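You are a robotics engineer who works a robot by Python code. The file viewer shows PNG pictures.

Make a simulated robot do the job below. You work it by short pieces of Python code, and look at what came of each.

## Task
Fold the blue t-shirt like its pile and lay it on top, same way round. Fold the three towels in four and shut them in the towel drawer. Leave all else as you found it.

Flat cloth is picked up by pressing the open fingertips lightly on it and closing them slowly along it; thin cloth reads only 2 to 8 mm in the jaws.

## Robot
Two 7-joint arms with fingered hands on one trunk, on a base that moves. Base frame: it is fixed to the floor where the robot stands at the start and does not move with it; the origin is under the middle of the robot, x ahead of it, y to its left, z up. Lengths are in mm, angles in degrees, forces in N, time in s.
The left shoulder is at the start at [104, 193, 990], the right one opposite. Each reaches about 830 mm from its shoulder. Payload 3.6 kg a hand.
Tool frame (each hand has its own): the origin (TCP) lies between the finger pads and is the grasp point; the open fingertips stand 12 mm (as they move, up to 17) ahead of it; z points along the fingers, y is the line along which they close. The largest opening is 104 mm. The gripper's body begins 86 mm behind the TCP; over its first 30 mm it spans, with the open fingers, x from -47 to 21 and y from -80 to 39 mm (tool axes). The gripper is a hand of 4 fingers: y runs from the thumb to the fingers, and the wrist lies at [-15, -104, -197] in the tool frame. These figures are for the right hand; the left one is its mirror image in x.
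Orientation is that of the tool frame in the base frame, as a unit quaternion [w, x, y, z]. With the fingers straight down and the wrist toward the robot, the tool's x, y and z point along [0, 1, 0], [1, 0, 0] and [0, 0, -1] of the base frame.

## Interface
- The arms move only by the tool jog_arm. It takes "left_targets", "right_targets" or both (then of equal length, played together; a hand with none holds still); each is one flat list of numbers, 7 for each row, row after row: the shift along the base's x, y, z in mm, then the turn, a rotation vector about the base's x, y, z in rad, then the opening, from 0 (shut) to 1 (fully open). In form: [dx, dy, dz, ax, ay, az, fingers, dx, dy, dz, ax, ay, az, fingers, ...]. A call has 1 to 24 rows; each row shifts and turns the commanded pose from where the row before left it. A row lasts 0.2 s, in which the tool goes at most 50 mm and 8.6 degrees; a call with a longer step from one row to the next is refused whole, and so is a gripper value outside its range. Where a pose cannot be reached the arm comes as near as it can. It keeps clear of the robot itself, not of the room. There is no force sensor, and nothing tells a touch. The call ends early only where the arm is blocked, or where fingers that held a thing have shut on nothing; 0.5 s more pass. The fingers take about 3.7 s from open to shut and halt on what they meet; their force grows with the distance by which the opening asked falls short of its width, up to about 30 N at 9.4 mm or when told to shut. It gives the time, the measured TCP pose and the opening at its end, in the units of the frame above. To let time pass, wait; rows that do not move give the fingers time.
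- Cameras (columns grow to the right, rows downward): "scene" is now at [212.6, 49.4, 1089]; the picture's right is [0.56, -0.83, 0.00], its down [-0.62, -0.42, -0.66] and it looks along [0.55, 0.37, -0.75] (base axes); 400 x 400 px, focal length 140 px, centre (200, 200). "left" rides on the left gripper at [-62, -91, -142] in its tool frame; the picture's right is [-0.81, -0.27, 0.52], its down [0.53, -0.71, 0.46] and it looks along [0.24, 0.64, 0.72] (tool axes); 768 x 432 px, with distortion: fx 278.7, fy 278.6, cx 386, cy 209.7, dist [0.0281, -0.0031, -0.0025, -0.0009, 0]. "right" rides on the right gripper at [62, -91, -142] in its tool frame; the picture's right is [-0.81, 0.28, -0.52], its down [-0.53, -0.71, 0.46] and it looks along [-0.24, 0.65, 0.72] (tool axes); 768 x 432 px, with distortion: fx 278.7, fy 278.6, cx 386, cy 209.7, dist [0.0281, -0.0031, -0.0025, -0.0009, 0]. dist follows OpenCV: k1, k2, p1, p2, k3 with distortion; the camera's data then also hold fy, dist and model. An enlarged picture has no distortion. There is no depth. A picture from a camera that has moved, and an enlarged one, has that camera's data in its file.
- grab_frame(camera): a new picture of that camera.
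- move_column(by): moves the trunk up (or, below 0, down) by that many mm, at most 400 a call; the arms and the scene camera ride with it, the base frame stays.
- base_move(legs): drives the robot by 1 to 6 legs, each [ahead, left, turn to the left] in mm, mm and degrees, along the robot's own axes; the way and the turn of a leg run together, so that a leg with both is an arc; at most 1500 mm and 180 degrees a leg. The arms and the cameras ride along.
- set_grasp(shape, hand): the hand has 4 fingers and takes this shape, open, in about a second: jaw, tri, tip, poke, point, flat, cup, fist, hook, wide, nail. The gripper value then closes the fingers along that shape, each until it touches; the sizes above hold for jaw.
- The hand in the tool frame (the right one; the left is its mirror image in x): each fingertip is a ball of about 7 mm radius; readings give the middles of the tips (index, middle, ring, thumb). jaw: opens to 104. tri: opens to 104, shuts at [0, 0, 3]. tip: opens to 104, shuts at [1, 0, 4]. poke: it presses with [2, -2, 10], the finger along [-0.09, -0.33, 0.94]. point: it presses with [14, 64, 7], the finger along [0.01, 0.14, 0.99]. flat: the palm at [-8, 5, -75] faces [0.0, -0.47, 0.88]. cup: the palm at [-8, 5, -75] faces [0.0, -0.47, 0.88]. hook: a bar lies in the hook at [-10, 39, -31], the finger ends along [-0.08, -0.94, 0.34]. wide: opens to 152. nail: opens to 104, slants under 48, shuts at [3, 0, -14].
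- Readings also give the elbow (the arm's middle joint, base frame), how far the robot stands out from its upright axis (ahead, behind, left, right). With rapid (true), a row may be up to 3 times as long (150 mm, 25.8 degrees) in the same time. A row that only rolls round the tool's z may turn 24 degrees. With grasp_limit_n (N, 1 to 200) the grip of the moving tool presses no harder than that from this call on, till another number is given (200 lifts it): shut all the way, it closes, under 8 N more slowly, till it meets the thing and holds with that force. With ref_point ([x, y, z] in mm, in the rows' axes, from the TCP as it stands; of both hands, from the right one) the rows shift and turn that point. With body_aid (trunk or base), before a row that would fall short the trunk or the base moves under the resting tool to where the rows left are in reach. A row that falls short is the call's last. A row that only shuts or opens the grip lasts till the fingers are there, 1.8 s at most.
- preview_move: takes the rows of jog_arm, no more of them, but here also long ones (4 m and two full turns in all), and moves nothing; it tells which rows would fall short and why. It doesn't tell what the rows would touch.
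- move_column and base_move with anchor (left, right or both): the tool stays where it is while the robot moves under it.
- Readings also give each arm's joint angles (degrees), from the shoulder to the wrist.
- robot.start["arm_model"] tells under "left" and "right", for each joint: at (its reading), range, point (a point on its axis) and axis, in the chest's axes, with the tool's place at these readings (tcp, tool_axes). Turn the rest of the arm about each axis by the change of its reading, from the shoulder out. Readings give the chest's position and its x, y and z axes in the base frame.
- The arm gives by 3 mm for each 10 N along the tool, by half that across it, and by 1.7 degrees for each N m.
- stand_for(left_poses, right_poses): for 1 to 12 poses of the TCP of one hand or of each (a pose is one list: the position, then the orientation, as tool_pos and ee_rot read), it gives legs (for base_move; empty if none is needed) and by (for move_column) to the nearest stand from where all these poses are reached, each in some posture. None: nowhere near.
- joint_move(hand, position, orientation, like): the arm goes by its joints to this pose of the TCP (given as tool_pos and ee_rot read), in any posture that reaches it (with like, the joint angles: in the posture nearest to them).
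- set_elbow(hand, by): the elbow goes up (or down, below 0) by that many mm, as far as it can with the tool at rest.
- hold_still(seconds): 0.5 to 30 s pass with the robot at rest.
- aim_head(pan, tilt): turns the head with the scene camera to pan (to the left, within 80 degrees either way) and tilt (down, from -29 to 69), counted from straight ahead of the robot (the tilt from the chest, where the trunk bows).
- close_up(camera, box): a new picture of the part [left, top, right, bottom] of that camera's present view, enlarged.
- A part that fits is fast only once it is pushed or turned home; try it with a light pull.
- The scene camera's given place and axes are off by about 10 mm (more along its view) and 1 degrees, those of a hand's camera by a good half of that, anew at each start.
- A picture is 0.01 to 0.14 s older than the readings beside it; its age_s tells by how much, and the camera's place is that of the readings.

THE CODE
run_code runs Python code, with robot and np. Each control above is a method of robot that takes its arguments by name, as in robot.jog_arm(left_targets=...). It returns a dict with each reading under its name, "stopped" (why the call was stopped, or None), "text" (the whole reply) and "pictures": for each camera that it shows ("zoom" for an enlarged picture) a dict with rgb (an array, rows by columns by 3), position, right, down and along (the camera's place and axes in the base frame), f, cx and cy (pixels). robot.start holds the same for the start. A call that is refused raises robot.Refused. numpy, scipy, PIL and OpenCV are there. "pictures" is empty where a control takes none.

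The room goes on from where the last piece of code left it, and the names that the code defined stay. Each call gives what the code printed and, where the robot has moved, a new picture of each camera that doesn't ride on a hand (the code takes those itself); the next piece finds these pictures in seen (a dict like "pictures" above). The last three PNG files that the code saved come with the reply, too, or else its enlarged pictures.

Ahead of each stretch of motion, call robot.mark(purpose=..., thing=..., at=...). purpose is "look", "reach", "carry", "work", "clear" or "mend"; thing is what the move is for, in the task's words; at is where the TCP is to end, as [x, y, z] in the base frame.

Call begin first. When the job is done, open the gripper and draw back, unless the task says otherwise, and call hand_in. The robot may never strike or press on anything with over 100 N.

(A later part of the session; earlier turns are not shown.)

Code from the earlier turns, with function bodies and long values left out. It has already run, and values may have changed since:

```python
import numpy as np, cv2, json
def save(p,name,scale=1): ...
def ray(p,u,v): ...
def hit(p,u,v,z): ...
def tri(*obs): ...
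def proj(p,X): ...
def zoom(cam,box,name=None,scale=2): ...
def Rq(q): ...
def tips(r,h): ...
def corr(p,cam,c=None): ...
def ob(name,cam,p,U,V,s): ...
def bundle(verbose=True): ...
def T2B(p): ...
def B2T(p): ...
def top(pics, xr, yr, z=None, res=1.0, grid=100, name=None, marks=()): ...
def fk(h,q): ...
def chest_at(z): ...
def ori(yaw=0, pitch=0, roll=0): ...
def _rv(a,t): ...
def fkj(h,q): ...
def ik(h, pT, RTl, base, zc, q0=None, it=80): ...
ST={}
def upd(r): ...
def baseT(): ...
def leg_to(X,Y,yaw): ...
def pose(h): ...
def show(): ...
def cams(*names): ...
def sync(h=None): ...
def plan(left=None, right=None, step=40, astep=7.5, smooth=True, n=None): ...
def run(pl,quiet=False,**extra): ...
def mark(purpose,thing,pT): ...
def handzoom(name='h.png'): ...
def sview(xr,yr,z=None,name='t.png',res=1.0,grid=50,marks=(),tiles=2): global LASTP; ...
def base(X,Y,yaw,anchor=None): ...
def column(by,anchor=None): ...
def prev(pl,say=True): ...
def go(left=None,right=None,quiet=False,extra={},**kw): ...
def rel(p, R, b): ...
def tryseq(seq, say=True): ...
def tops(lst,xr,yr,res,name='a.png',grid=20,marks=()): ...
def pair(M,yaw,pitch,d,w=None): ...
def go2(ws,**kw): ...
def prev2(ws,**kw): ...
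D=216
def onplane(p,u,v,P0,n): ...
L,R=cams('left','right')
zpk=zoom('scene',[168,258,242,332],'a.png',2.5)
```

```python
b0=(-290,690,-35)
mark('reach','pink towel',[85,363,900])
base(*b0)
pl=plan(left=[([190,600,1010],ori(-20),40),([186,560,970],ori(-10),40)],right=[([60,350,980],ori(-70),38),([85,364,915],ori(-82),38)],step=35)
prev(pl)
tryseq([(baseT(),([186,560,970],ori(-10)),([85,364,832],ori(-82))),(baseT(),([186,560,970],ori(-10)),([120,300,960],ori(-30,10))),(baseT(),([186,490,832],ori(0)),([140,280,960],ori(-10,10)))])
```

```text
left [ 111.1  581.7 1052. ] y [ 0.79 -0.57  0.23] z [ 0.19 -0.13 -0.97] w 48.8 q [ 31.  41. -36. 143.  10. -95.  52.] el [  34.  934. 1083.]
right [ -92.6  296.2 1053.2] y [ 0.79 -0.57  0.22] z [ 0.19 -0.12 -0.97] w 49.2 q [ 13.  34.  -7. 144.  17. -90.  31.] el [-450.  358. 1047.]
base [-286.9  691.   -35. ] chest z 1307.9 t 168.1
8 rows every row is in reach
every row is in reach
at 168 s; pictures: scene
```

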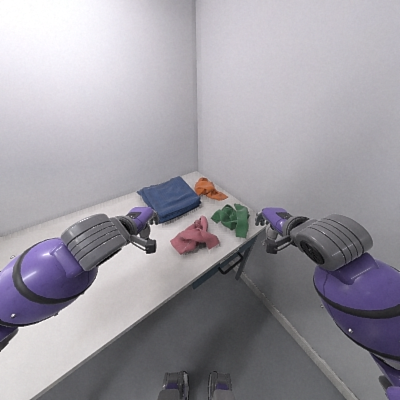

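```python
go(left=[([170,640,1020],ori(-25,6),42),([200,660,980],ori(-15),38)],right=[([50,340,990],ori(-66,4),40),([85,364,915],ori(-82),38)],step=35)
L,R=cams('left','right');save(np.vstack([L['rgb'],R['rgb']]),'b.png',1.5);zq=zoom('scene',[160,195,240,275],'z.png',2.5);show()
```

```text
left [199.6 661.2 979.7] err [-0.4  1.2 -0.3] w 38.0 tipz [4.1, 3.9, -0.7, 2.9] q [ 25.  46. -24. 125.  20. -91.  57.]
right [ 84.8 365.2 914.7] err [-0.2  1.2 -0.3] w 37.5 tipz [4.1, 4.4, -0.6, 2.9] q [  40.   -2.  -39.   83.  -20. -103.   78.]
left [199.6 661.2 979.7] y [ 0.97 -0.26 -0.  ] z [-0. -0. -1.] w 38.0 q [ 25.  46. -24. 125.  20. -91.  57.] el [  26.  970. 1095.]
right [ 84.8 365.2 914.7] y [ 0.14 -0.99  0.01] z [-0.   -0.01 -1.  ] w 37.5 q [  40.   -2.  -39.   83.  -20. -103.   78.] el [-226.  447. 1049.]
base [-287.   691.5  -35. ] chest z 1308.0 t 170.1
at 170 s; pictures: scene, b.png, z.png
```

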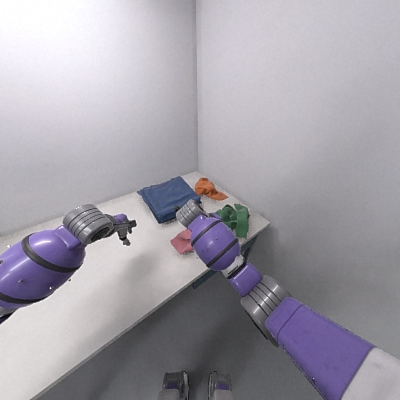

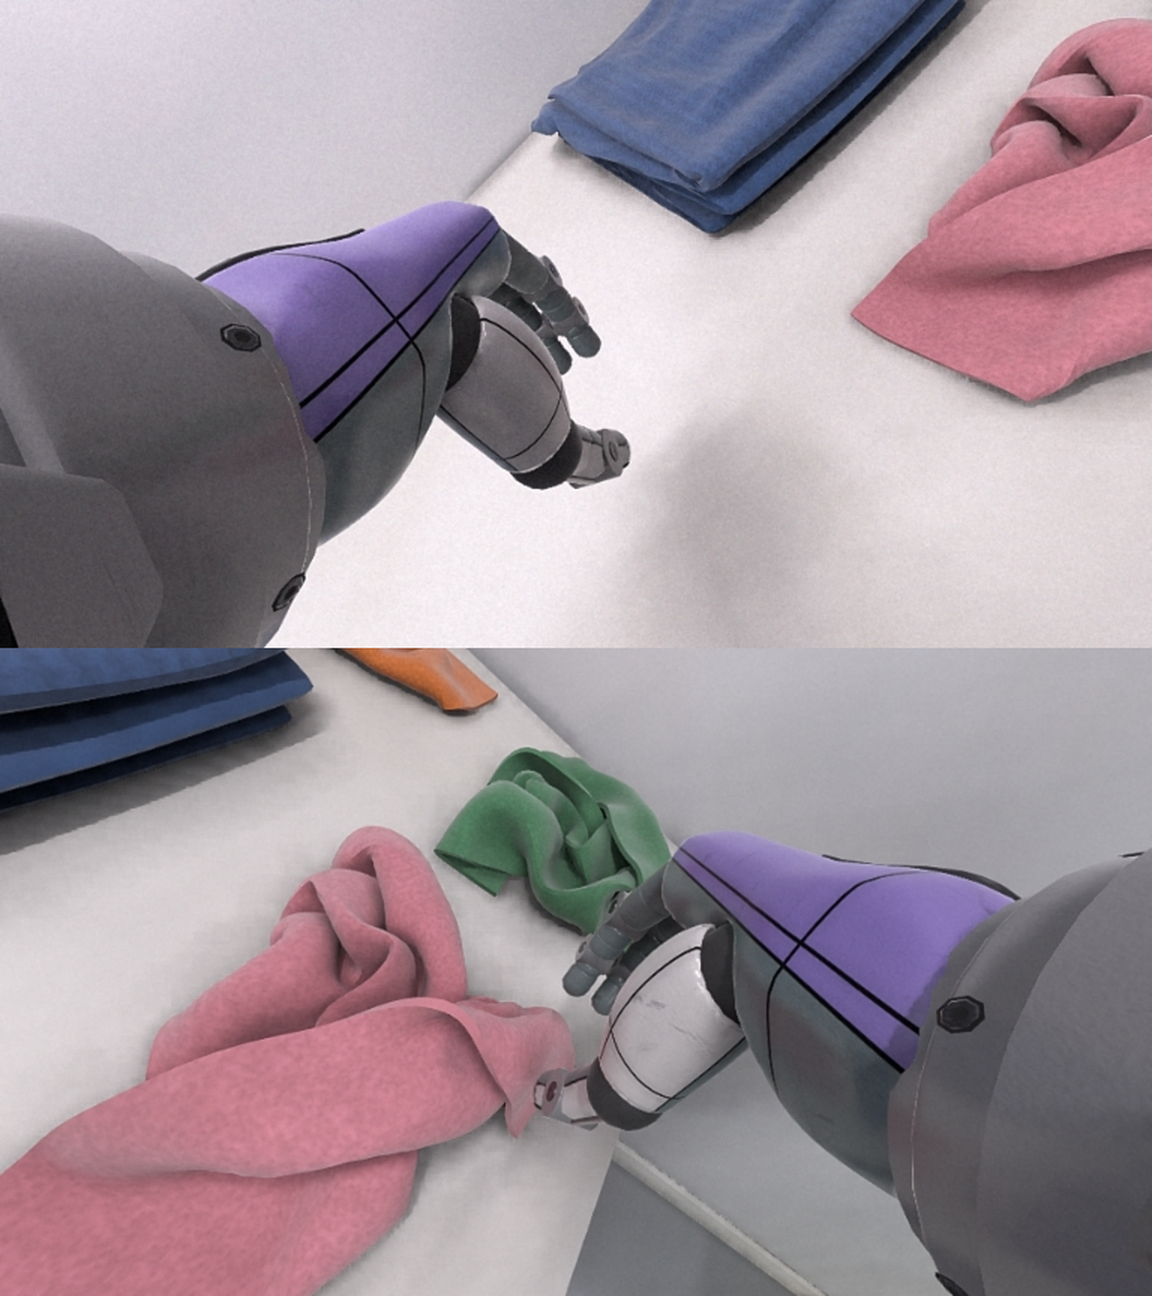

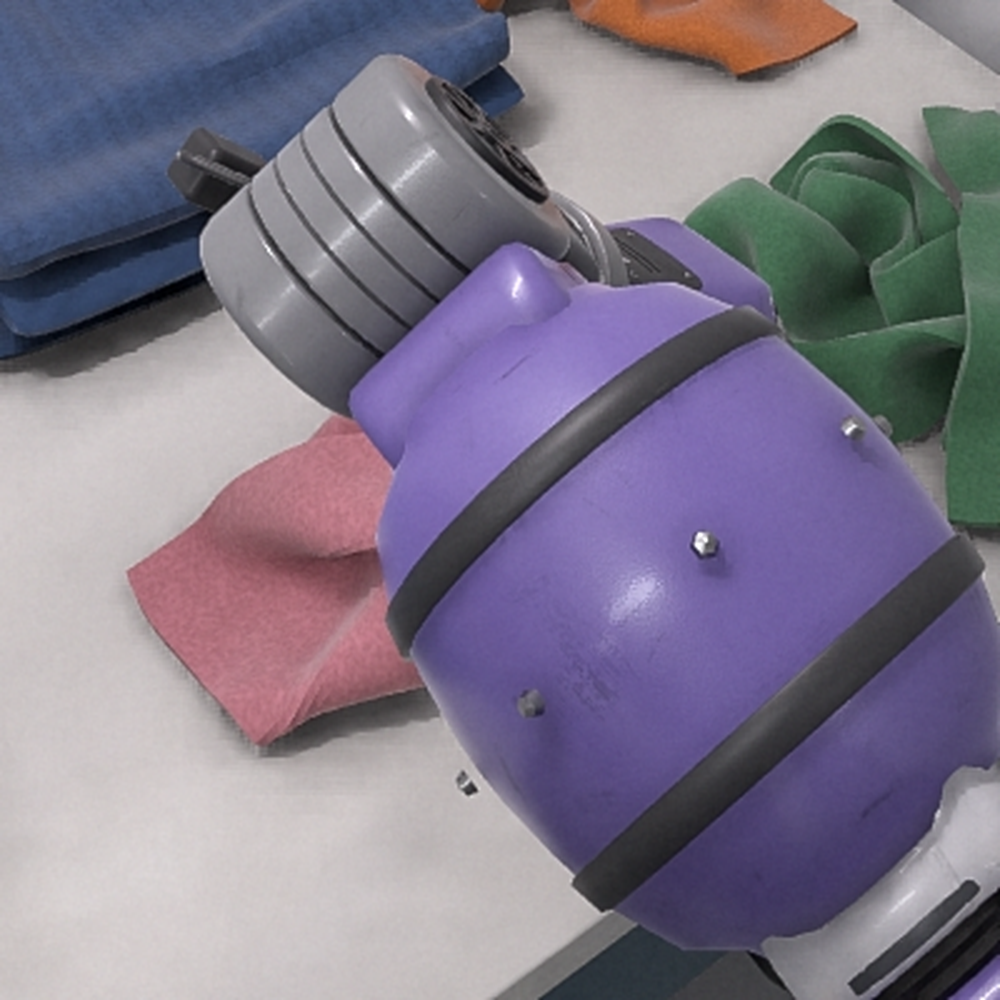

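```python
Rc=corr(R,'right');s=corr(zpk,'scene')
print('B',B2T(tri((Rc,517/1.5,(1137-648)/1.5),(s,560/2.5,872/2.5))[0]))
print('A',B2T(tri((corr(L,'left'),851/1.5,315/1.5),(s,113/2.5,215/2.5))[0]))
def curve(p1,pts1,p2,poly2):
    poly=np.array(poly2,float);t=np.linspace(0,len(poly)-1,200);pp=np.stack([np.interp(t,range(len(poly)),poly[:,i]) for i in(0,1)],1)
    out=[]
    for u,v in pts1:
        c=[tri((p1,u,v),(p2,*q)) for q in pp];k=int(np.argmin([e[0] for X,e in c]));out.append(B2T(c[k][0]).round())
    return np.array(out)
print(curve(Rc,[(u/1.5,(v-648)/1.5) for u,v in[(505,1115),(505,1095),(485,1065),(462,1025),(440,1005)]],s,np.array([(560,872),(553,780),(537,690),(527,620),(533,520),(548,430),(535,360),(490,318)])/2.5))
zoom('right',[270,190,410,340],'z.png',1.5);
```

```text
B [ 58.49345319 382.22072934 825.3       ]
A [207.89357584 512.10353555 821.7       ]
[[ 79. 387. 854.]
 [ 91. 391. 883.]
 [106. 390. 894.]
 [124. 387. 903.]
 [135. 388. 908.]]
at 170 s; pictures: z.png
```

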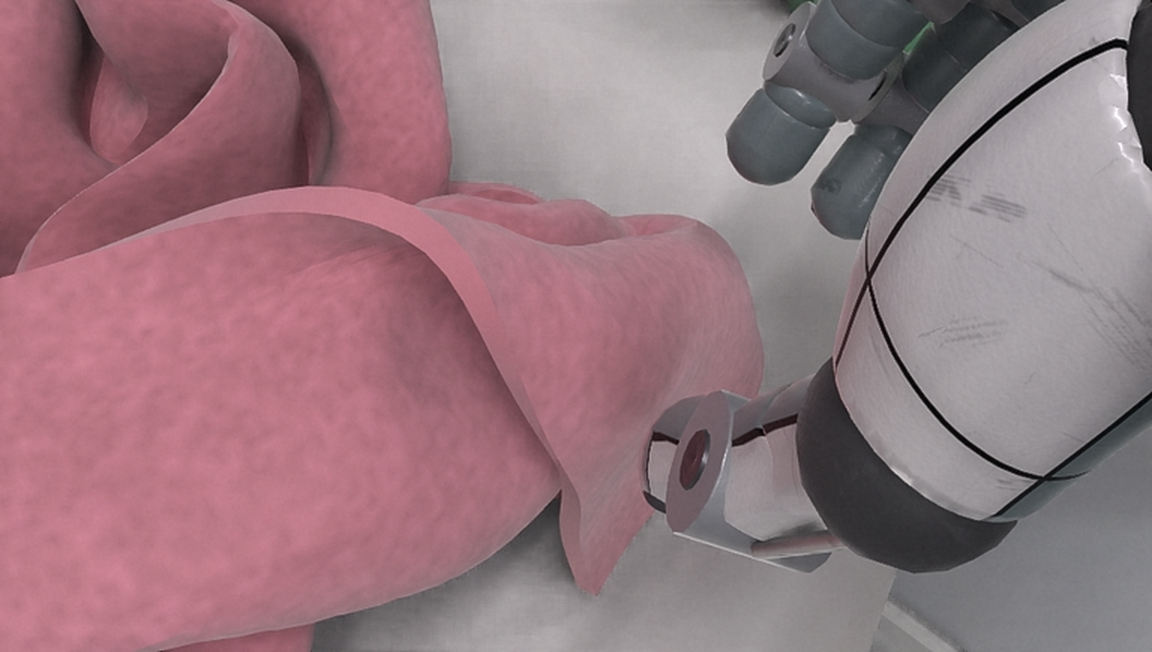

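```python
mark('reach','pink towel',[181,491,831])
go(left=[([195,600,960],ori(-10),36),([181,500,880],ori(0),35),([181,491,848],ori(0),35)],right=[([50,335,980],ori(-60),45),([10,300,1020],ori(-42,8),52),([0,295,1025],ori(-38,10),54)],step=30)
go(left=[([181,491,830],ori(0),35)],step=9)
print(B2T(tips(ST,'left')).round(1))
go(left=[(None,None,0)],n=10)
zoom('left',[270,120,560,380],'z.png',1.5);
```

```text
left [180.6 491.9 848.4] err [-0.4  0.9  0.4] w 36.0 tipz [3.7, 3.6, 0.2, 3.0] q [ 38.  12. -44.  83.  -8. -86.  75.]
right [-2.000e-01  2.966e+02  1.026e+03] err [-0.2  1.6  1. ] w 53.2 tipz [4.7, 4.5, -0.5, 3.2] q [ 31.  30. -27. 125.  10. -90.  40.]
left [181.  491.7 833.6] err [-0.   0.7  3.6] w 36.5 tipz [3.7, 3.6, 0.2, 3.0] q [ 38.  12. -46.  80.  -8. -83.  77.]
[[206.7 486.1 830. ]
 [205.4 503.  830. ]
 [206.9 519.9 833.3]
 [154.8 491.7 830.6]]
left [181.3 492.  832.7] err [0.3 1.  2.7] w 7.8 tipz [2.7, 3.3, -0.4, 0.9] q [ 38.  12. -46.  80.  -8. -83.  77.]
at 176 s; pictures: scene, z.png
```

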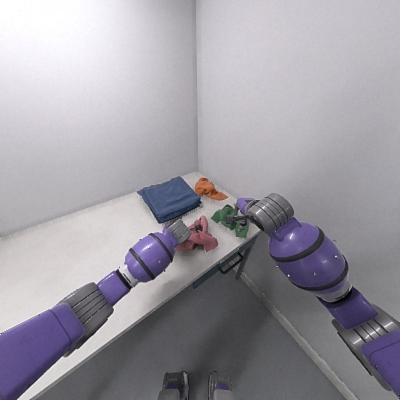

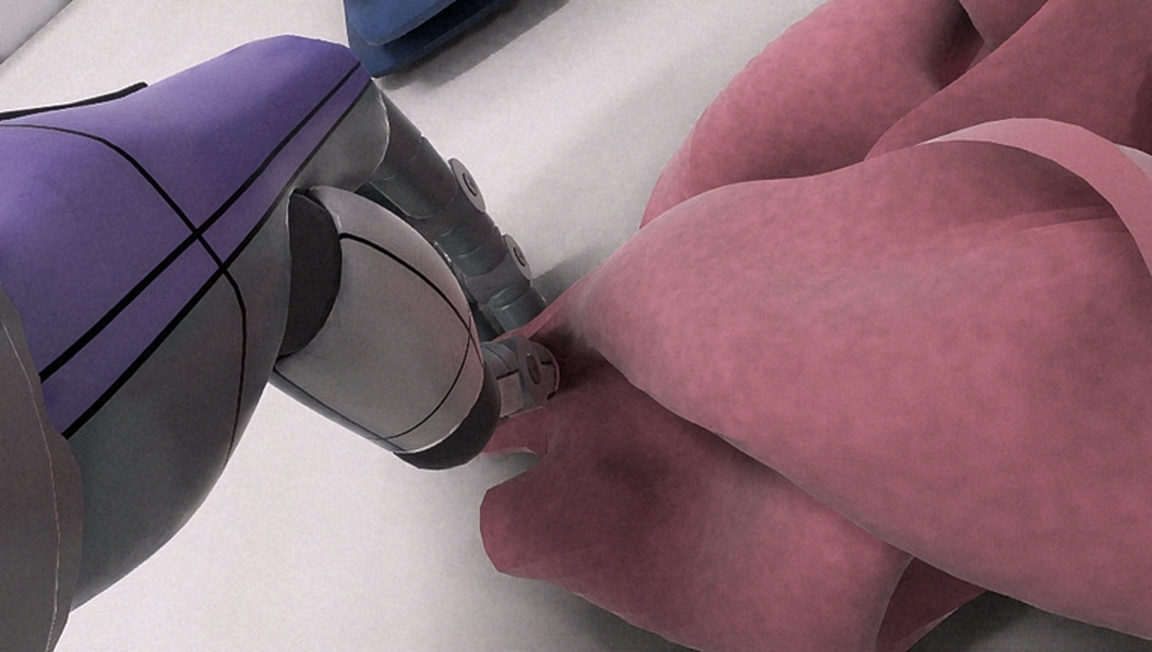

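```python
mark('carry','pink towel',[235,560,1400])
pl=plan(left=[([185,500,900],ori(-5,3)),([215,535,1120],ori(-25,30)),([235,560,1400],ori(-35,65))],step=42)
if prev(pl): run(pl)
zq=zoom('scene',[60,40,300,280],'z.png',2.5);show()
```

```text
14 rows every row is in reach
left [ 235.2  560.8 1399.3] err [ 0.2  0.8 -0.7] w 2.2 tipz [5.1, 5.0, -0.2, 0.0] q [ 62.  46. -25. 136.   6. -73.  49.]
left [ 235.2  560.8 1399.3] y [ 0.35 -0.24  0.91] z [ 0.74 -0.52 -0.42] w 2.2 q [ 62.  46. -25. 136.   6. -73.  49.] el [ 117.  906. 1191.]
right [-7.0000e-01  2.9600e+02  1.0252e+03] y [ 0.78 -0.6   0.17] z [ 0.14 -0.11 -0.98] w 53.2 q [ 31.  30. -27. 125.  10. -90.  40.] el [-368.  335. 1058.]
base [-287.1  691.5  -35. ] chest z 1308.1 t 180.3
at 181 s; pictures: scene, z.png
```

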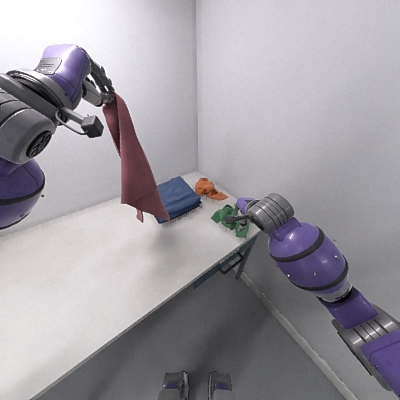

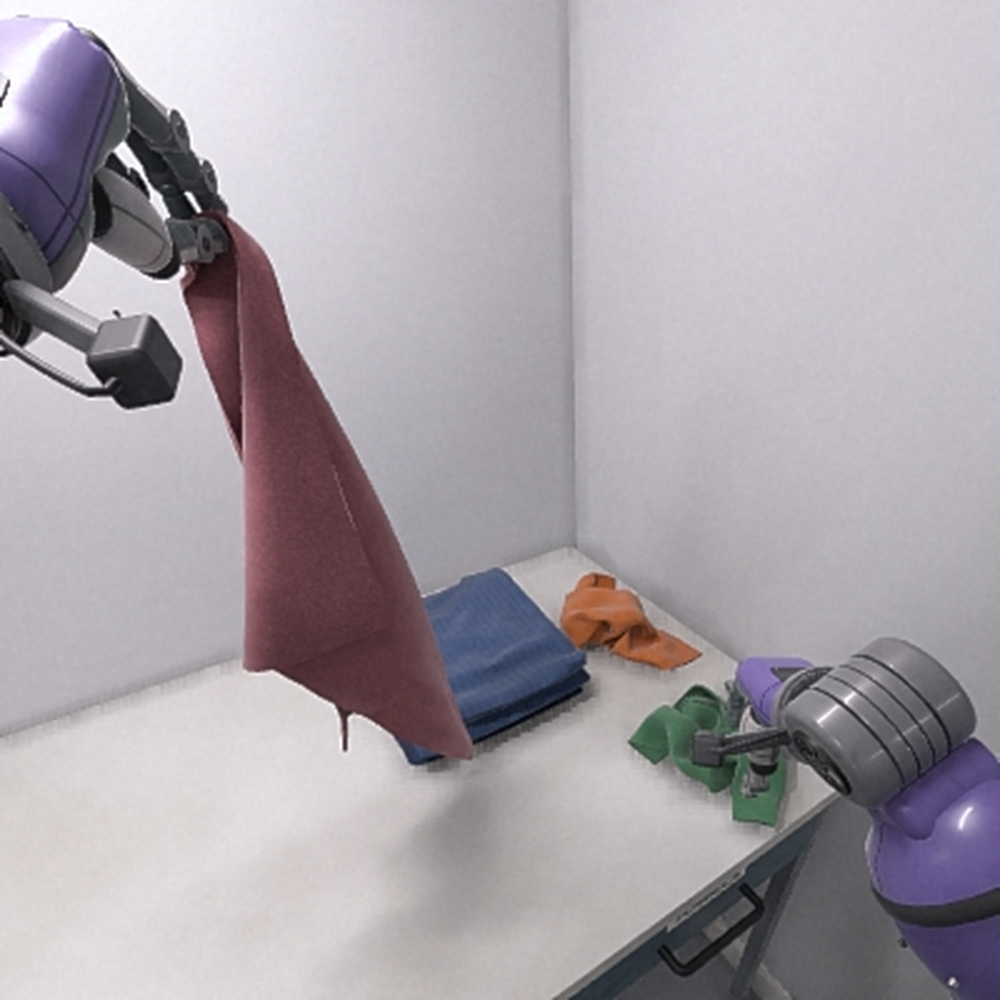

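```python
base(-300,880,0)
zq=zoom('scene',[90,80,210,240],'z.png',2.5)
L,R=cams('left','right');save(np.vstack([L['rgb'],R['rgb']]),'b.png',1.5)
```

```text
left [ 201.8 1073.8 1399.4] y [ 0.42 -0.    0.91] z [ 0.91 -0.   -0.42] w 2.0 q [ 62.  46. -25. 136.   6. -73.  49.] el [ -93. 1288. 1191.]
right [ 160.9  721.8 1025.7] y [ 0.98 -0.05  0.17] z [ 0.17 -0.01 -0.98] w 53.2 q [ 31.  30. -27. 125.  10. -90.  40.] el [-162.  543. 1057.]
base [-3.032e+02  8.796e+02  1.000e-01] chest z 1308.1 t 187.7
at 190 s; pictures: scene, z.png, b.png
```

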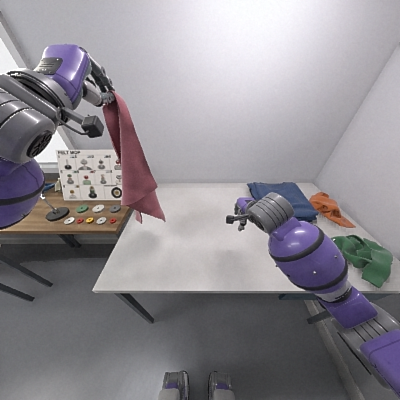

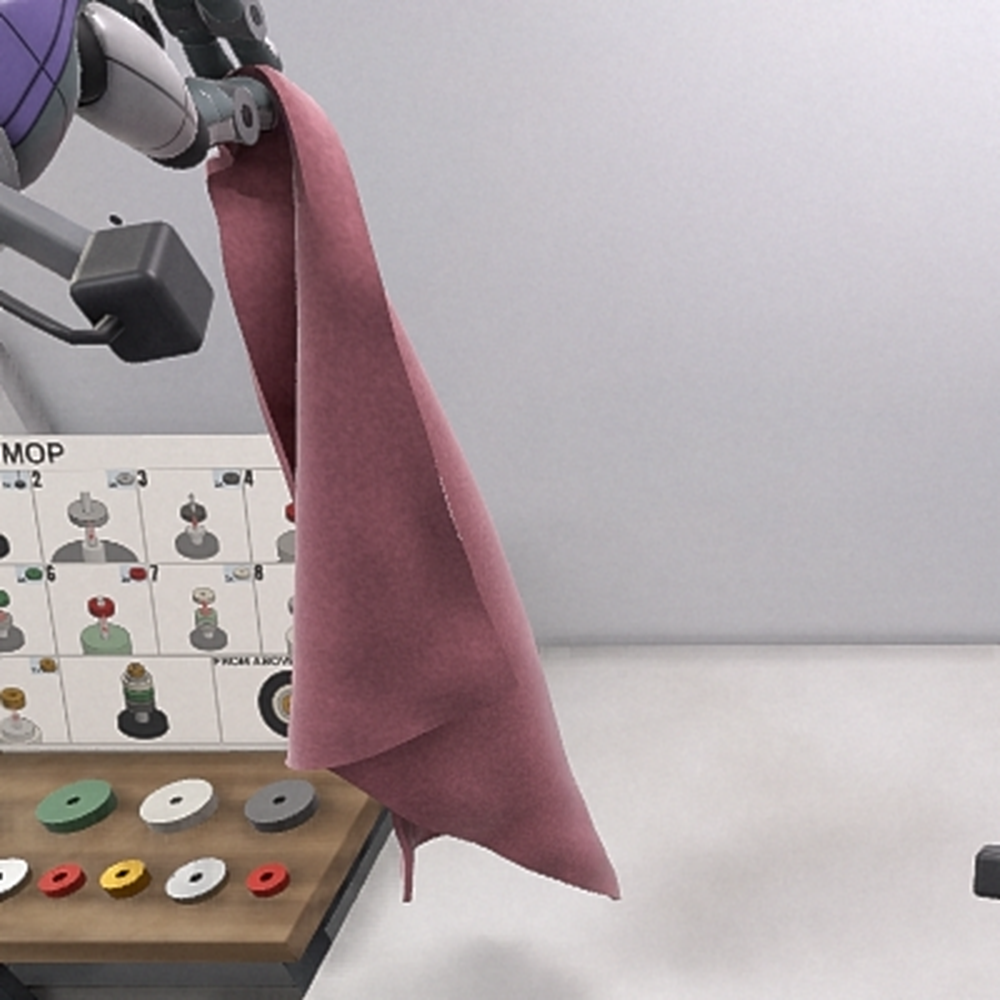

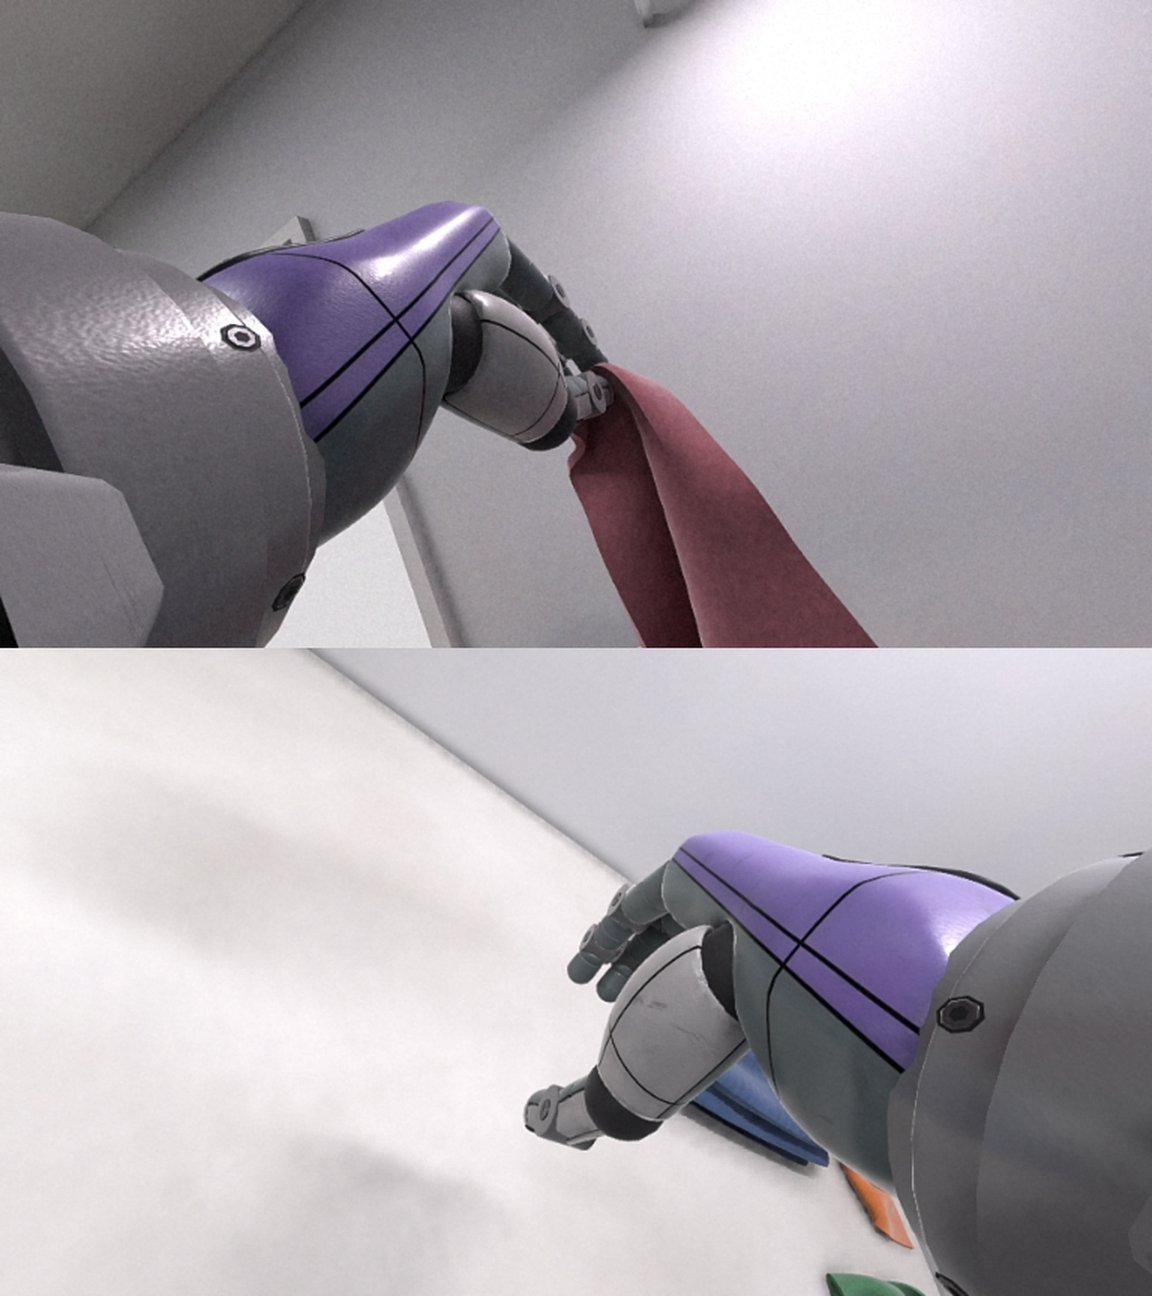

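```python
def axes(z,y):
    z=np.array(z,float);z/=np.linalg.norm(z);y=np.array(y,float);y-=z*(y@z);y/=np.linalg.norm(y);return np.stack([np.cross(y,z),y,z],1)
c=corr(zq,'scene');A_=pose('left')[0]
for q in[(620,897),(407,902),(288,765)]:
    print([(lambda p:(p.round(),round(np.linalg.norm(p-A_))))(onplane(c,q[0]/2.5,q[1]/2.5,[X,0,0],np.array([1,0,0]))) for X in(150,200,250)])
oS=axes([0.25,0.93,-0.25],[1,-0.2,0])
pl=plan(right=[([190,850,1090],oS,70)],step=35);prev(pl);print(ik('right',[190,850,1090],oS,baseT(),1308,ST['right_joint angles']))
```

```text
[(array([ 150.,  982., 1019.]), 394), (array([ 200., 1000.,  961.]), 445), (array([ 250., 1017.,  902.]), 503)]
[(array([ 150., 1111., 1014.]), 390), (array([ 200., 1148.,  955.]), 450), (array([ 250., 1184.,  896.]), 518)]
[(array([ 150., 1140., 1123.]), 289), (array([ 200., 1181., 1080.]), 337), (array([ 250., 1221., 1037.]), 395)]
11 rows every row is in reach
(0.0, array([ 20.,  22., -17., 114.,  44., -38.,  65.]), array([-209.,  580., 1022.]))
at 194 s; pictures: scene
```

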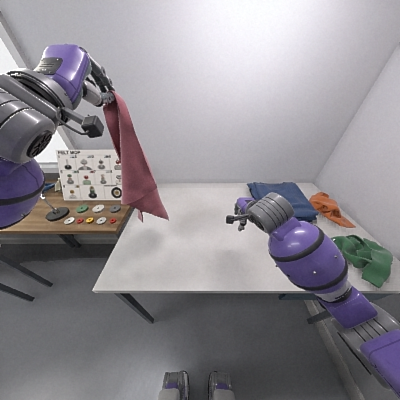

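```python
mark('reach','pink towel',[190,830,1040])
go(right=[([190,830,1040],oS,70)],step=35)
zq=zoom('scene',[90,80,230,250],'z.png',2.5)
L,R=cams('left','right');save(R['rgb'],'b.png',1.5)
```

```text
right [ 189.6  830.  1039.9] err [-0.4 -0.  -0.1] w 69.0 tipz [4.3, 2.8, 0.0, 3.3] q [ 14.  14.  -8. 107.  57. -39.  41.]
at 198 s; pictures: scene, z.png, b.png
```

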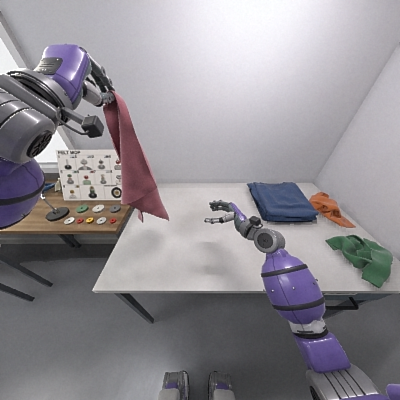

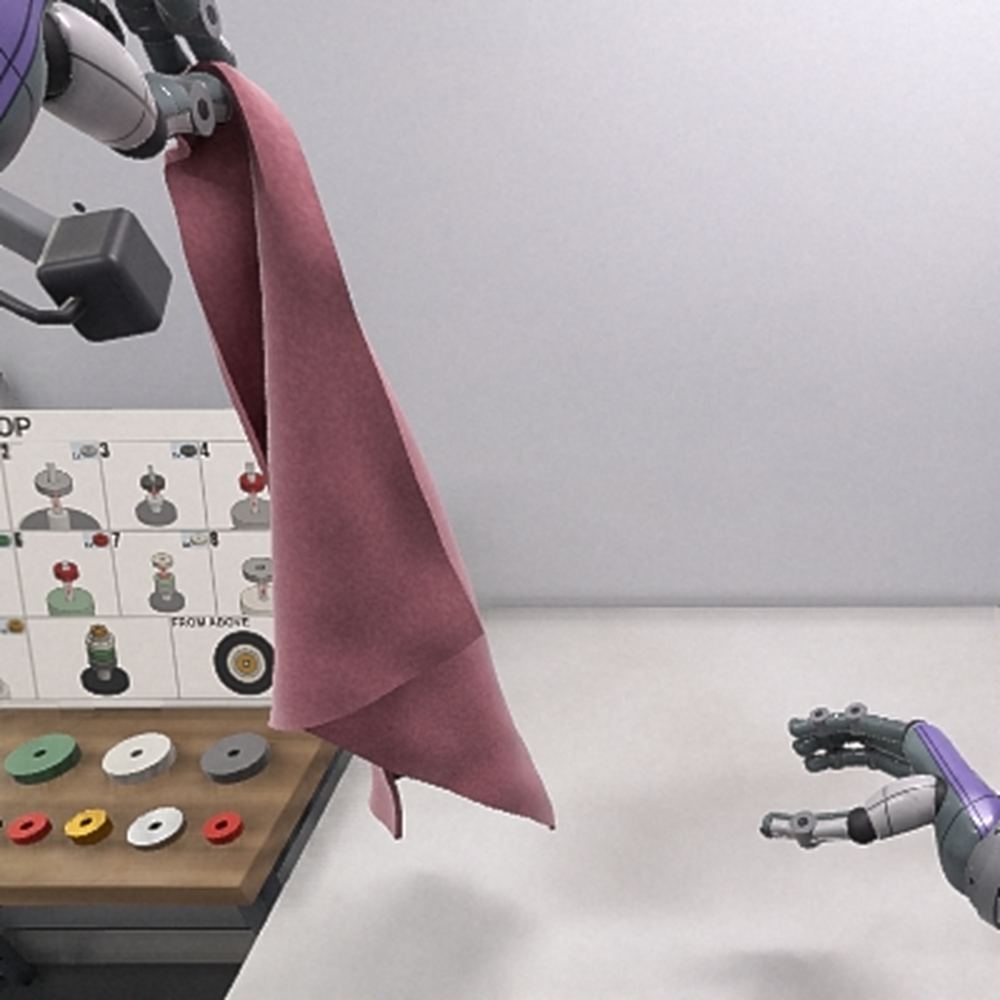

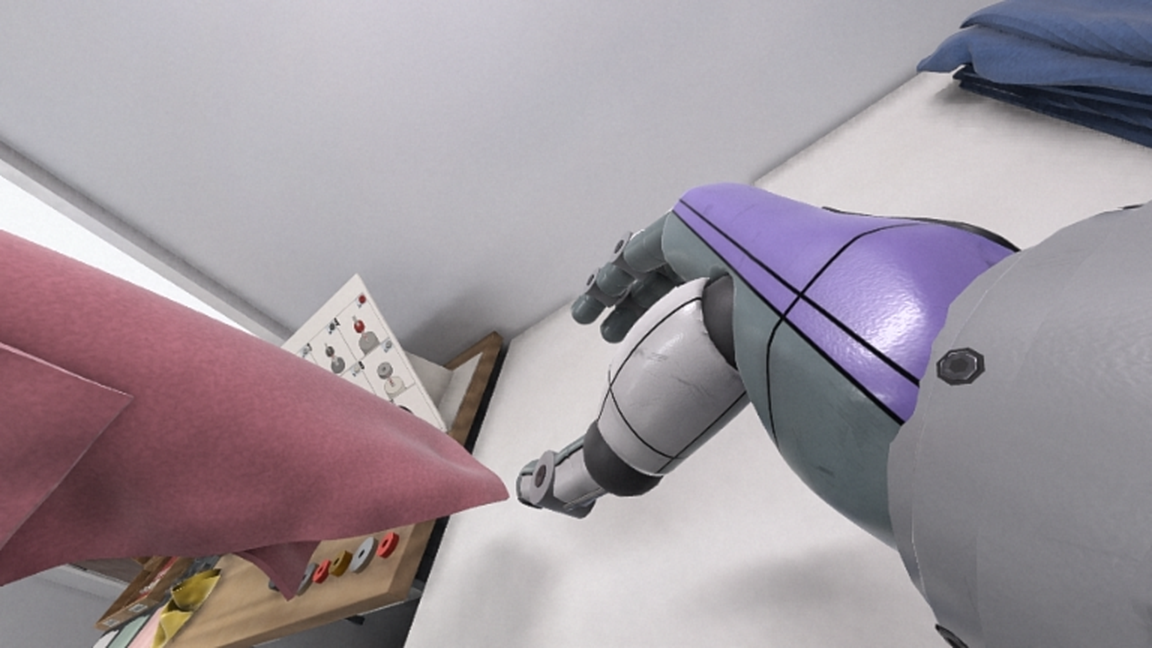

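```python
S_,R=cams('scene','right');zq=zoom('scene',[90,80,230,250],'z.png',2.5);zr=zoom('right',[0,150,360,432],'b.png',1.5)
c=corr(zq,'scene');Rc=corr(R,'right');save(R,'c.png',1.5)
for n,(a,b) in dict(B=((484,636),(131,396)),tip=((553,828),(508,497)),C=((398,838),(289,600))).items():
    X,e=tri((c,a[0]/2.5,a[1]/2.5),(Rc,b[0]/1.5,b[1]/1.5));print(n,B2T(X).round(),e,np.linalg.norm(B2T(X)-A_).round())
print(curve(Rc,[(u/1.5,v/1.5) for u,v in[(65,470),(0,548)]],c,np.array([(484,636),(410,680),(320,722),(272,725)])/2.5))
print(curve(Rc,[(u/1.5,v/1.5) for u,v in[(65,370),(0,344)]],c,np.array([(484,636),(440,520),(395,420),(360,330)])/2.5))
```

```text
B [ 184. 1006. 1157.] [1.2, 1.2] 252.0
tip [ 250. 1015.  923.] [0.6, 0.6] 482.0
C [ 154. 1082. 1021.] [0.2, 0.2] 382.0
[[ 157. 1030. 1154.]
 [ 132. 1062. 1149.]]
[[ 184. 1010. 1183.]
 [ 183. 1012. 1204.]]
at 198 s; pictures: z.png, b.png, c.png
```

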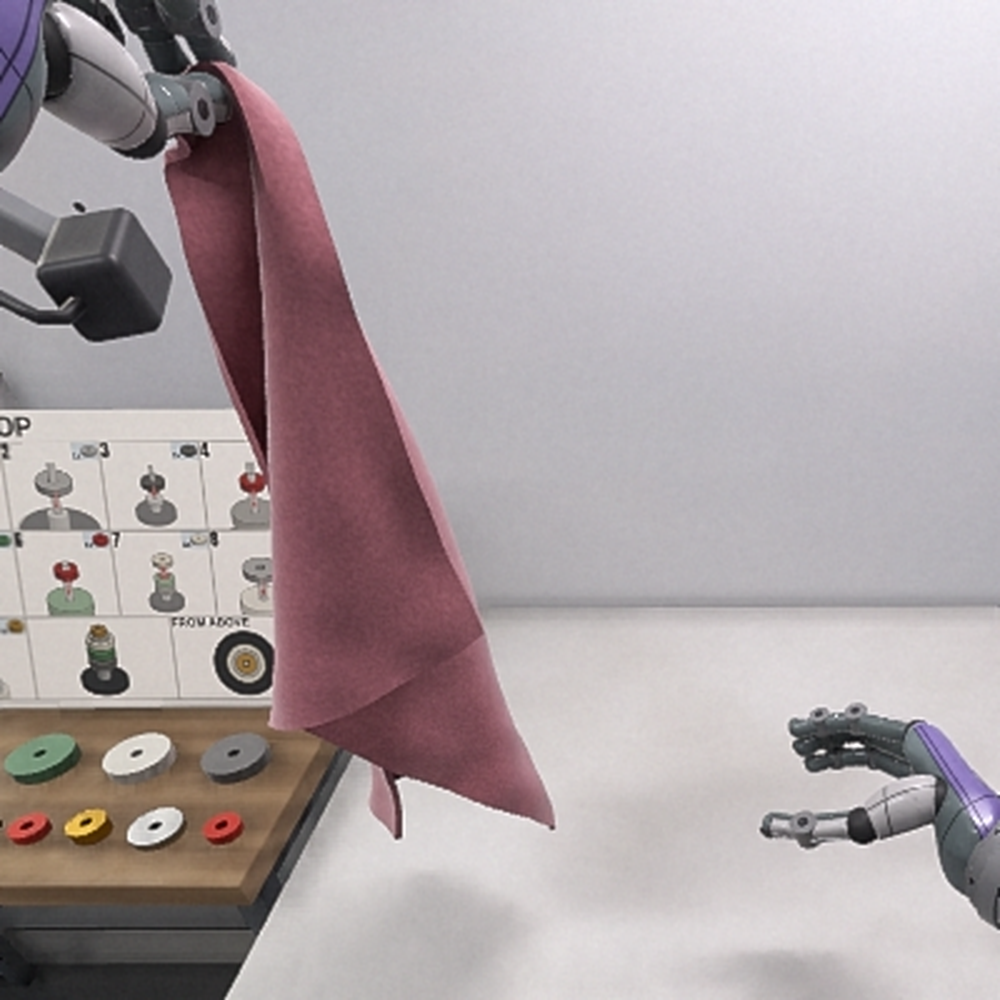

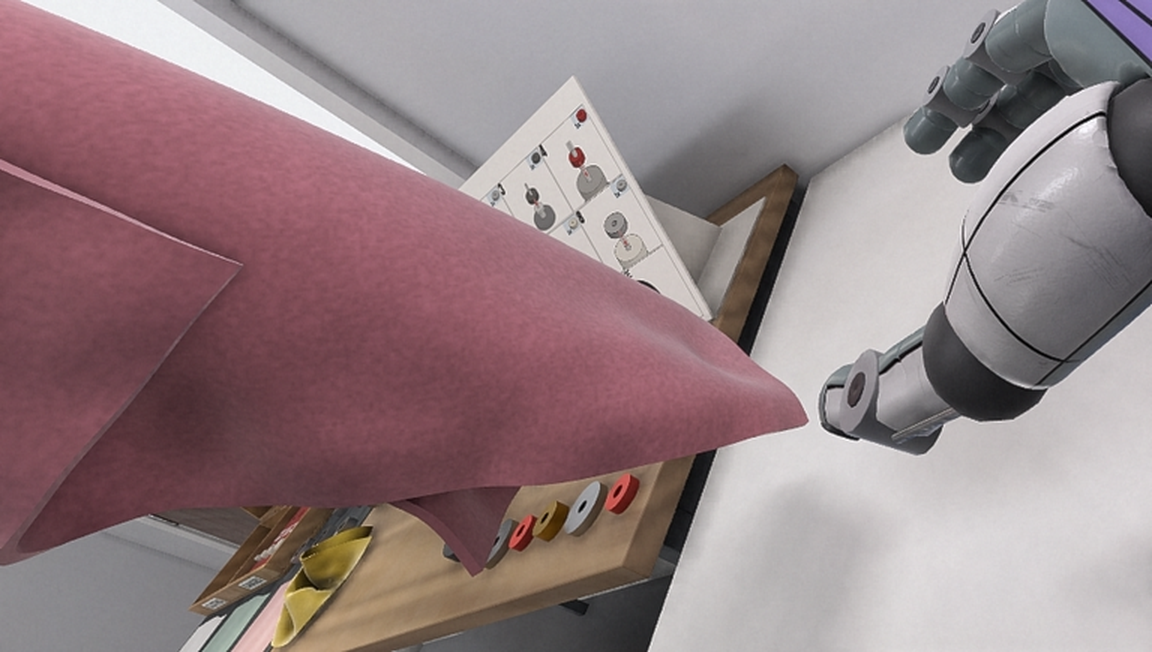

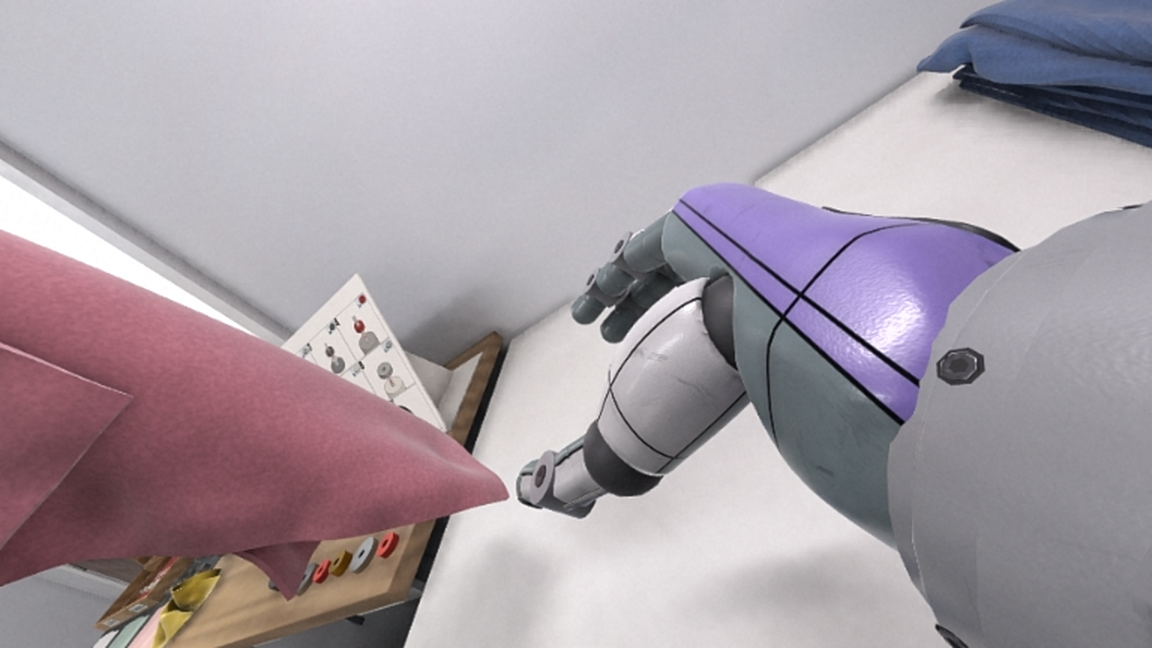

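```python
oB=axes([-0.5,0.86,-0.1],[0.86,0.5,0]);G=np.array([168,1022,1180.]);ap=np.array([-0.68,0.73,0])
mark('reach','pink towel',G)
go(right=[(G-ap*130+[-15,-20,-30],None,50),(G-ap*55,oB,38)][1:],step=30)
show()
S_,R=cams('scene','right');zq=zoom('scene',[110,120,210,220],'z.png',2.5);save(R,'c.png',1.5)
```

```text
right [ 205.1  980.9 1180.6] err [-0.3 -0.9  0.6] w 38.8 tipz [4.4, 3.9, 0.0, 2.9] q [ 56.   9. -29.  71. 102. -61.  22.]
left [ 201.7 1073.2 1399.4] y [0.42 0.   0.91] z [ 0.91  0.   -0.42] w 2.0 q [ 62.  46. -25. 136.   6. -73.  49.] el [ -93. 1288. 1191.]
right [ 205.1  980.9 1180.6] y [0.86 0.5  0.  ] z [-0.5   0.86 -0.1 ] w 38.8 q [ 56.   9. -29.  71. 102. -61.  22.] el [ -45.  650. 1113.]
base [-3.033e+02  8.797e+02  1.000e-01] chest z 1308.2 t 199.8
at 201 s; pictures: scene, z.png, c.png
```

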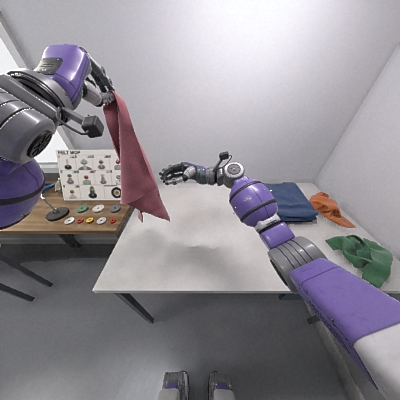

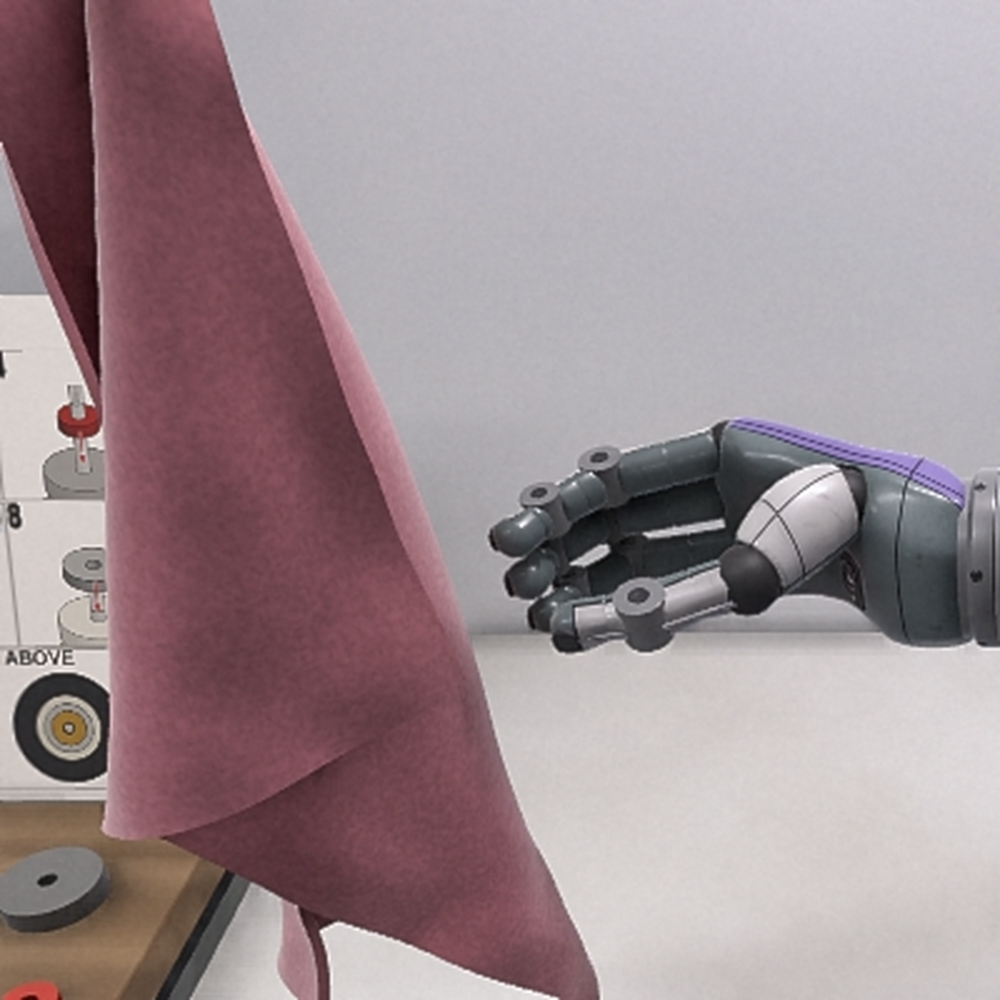

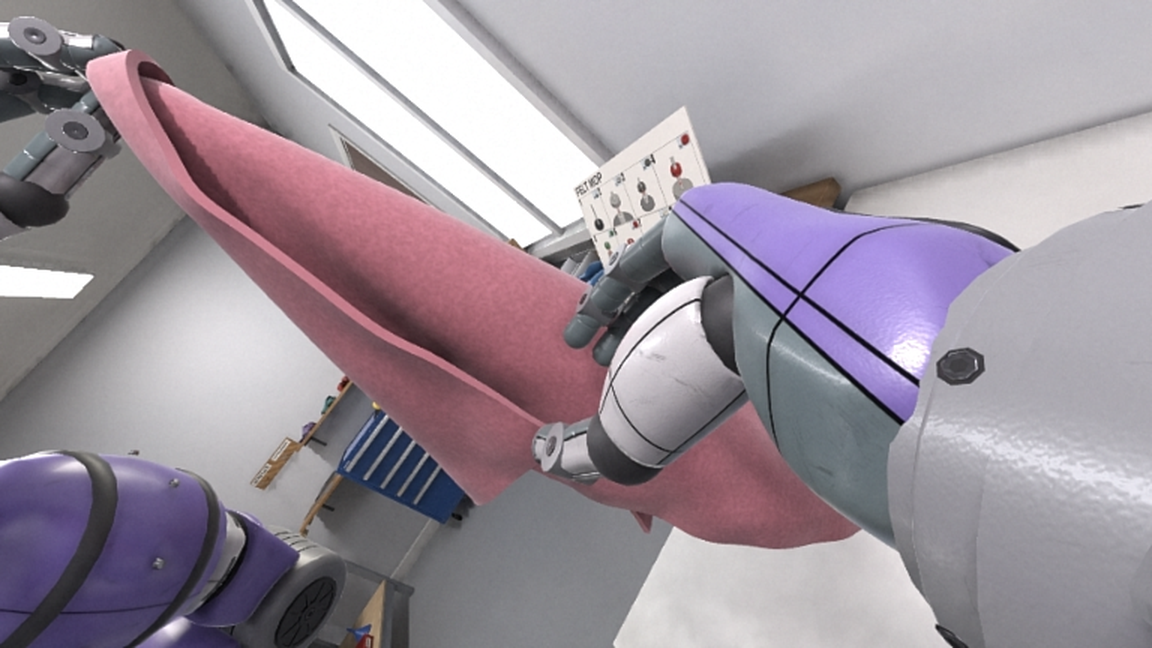

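```python
print(proj(corr(R,'right'),T2B([[184,1006,1157],[184,1010,1183],[183,1012,1204]]))*1.5)
go(right=[(G,oB,38)],step=18)
zoom('right',[250,130,500,380],'a.png',1.2)
go(right=[(None,None,0)],n=7)
zq=zoom('scene',[110,120,210,220],'z.png',2.5);zoom('right',[250,130,500,380],'c.png',1.2);
```

```text
[[568.05346564 441.55123879]
 [522.89113157 412.26601583]
 [483.93917951 389.98666211]]
right [ 167.8 1021.6 1180.2] err [-0.2 -0.4  0.2] w 39.8 tipz [4.4, 3.9, 0.0, 2.9] q [ 52.   8. -33.  81.  96. -55.  29.]
right [ 167.9 1021.6 1180.1] err [-0.1 -0.4  0.1] w 3.2 tipz [3.1, 1.4, -0.7, 1.4] q [ 52.   8. -33.  81.  96. -55.  29.]
at 208 s; pictures: scene, a.png, z.png, c.png
```

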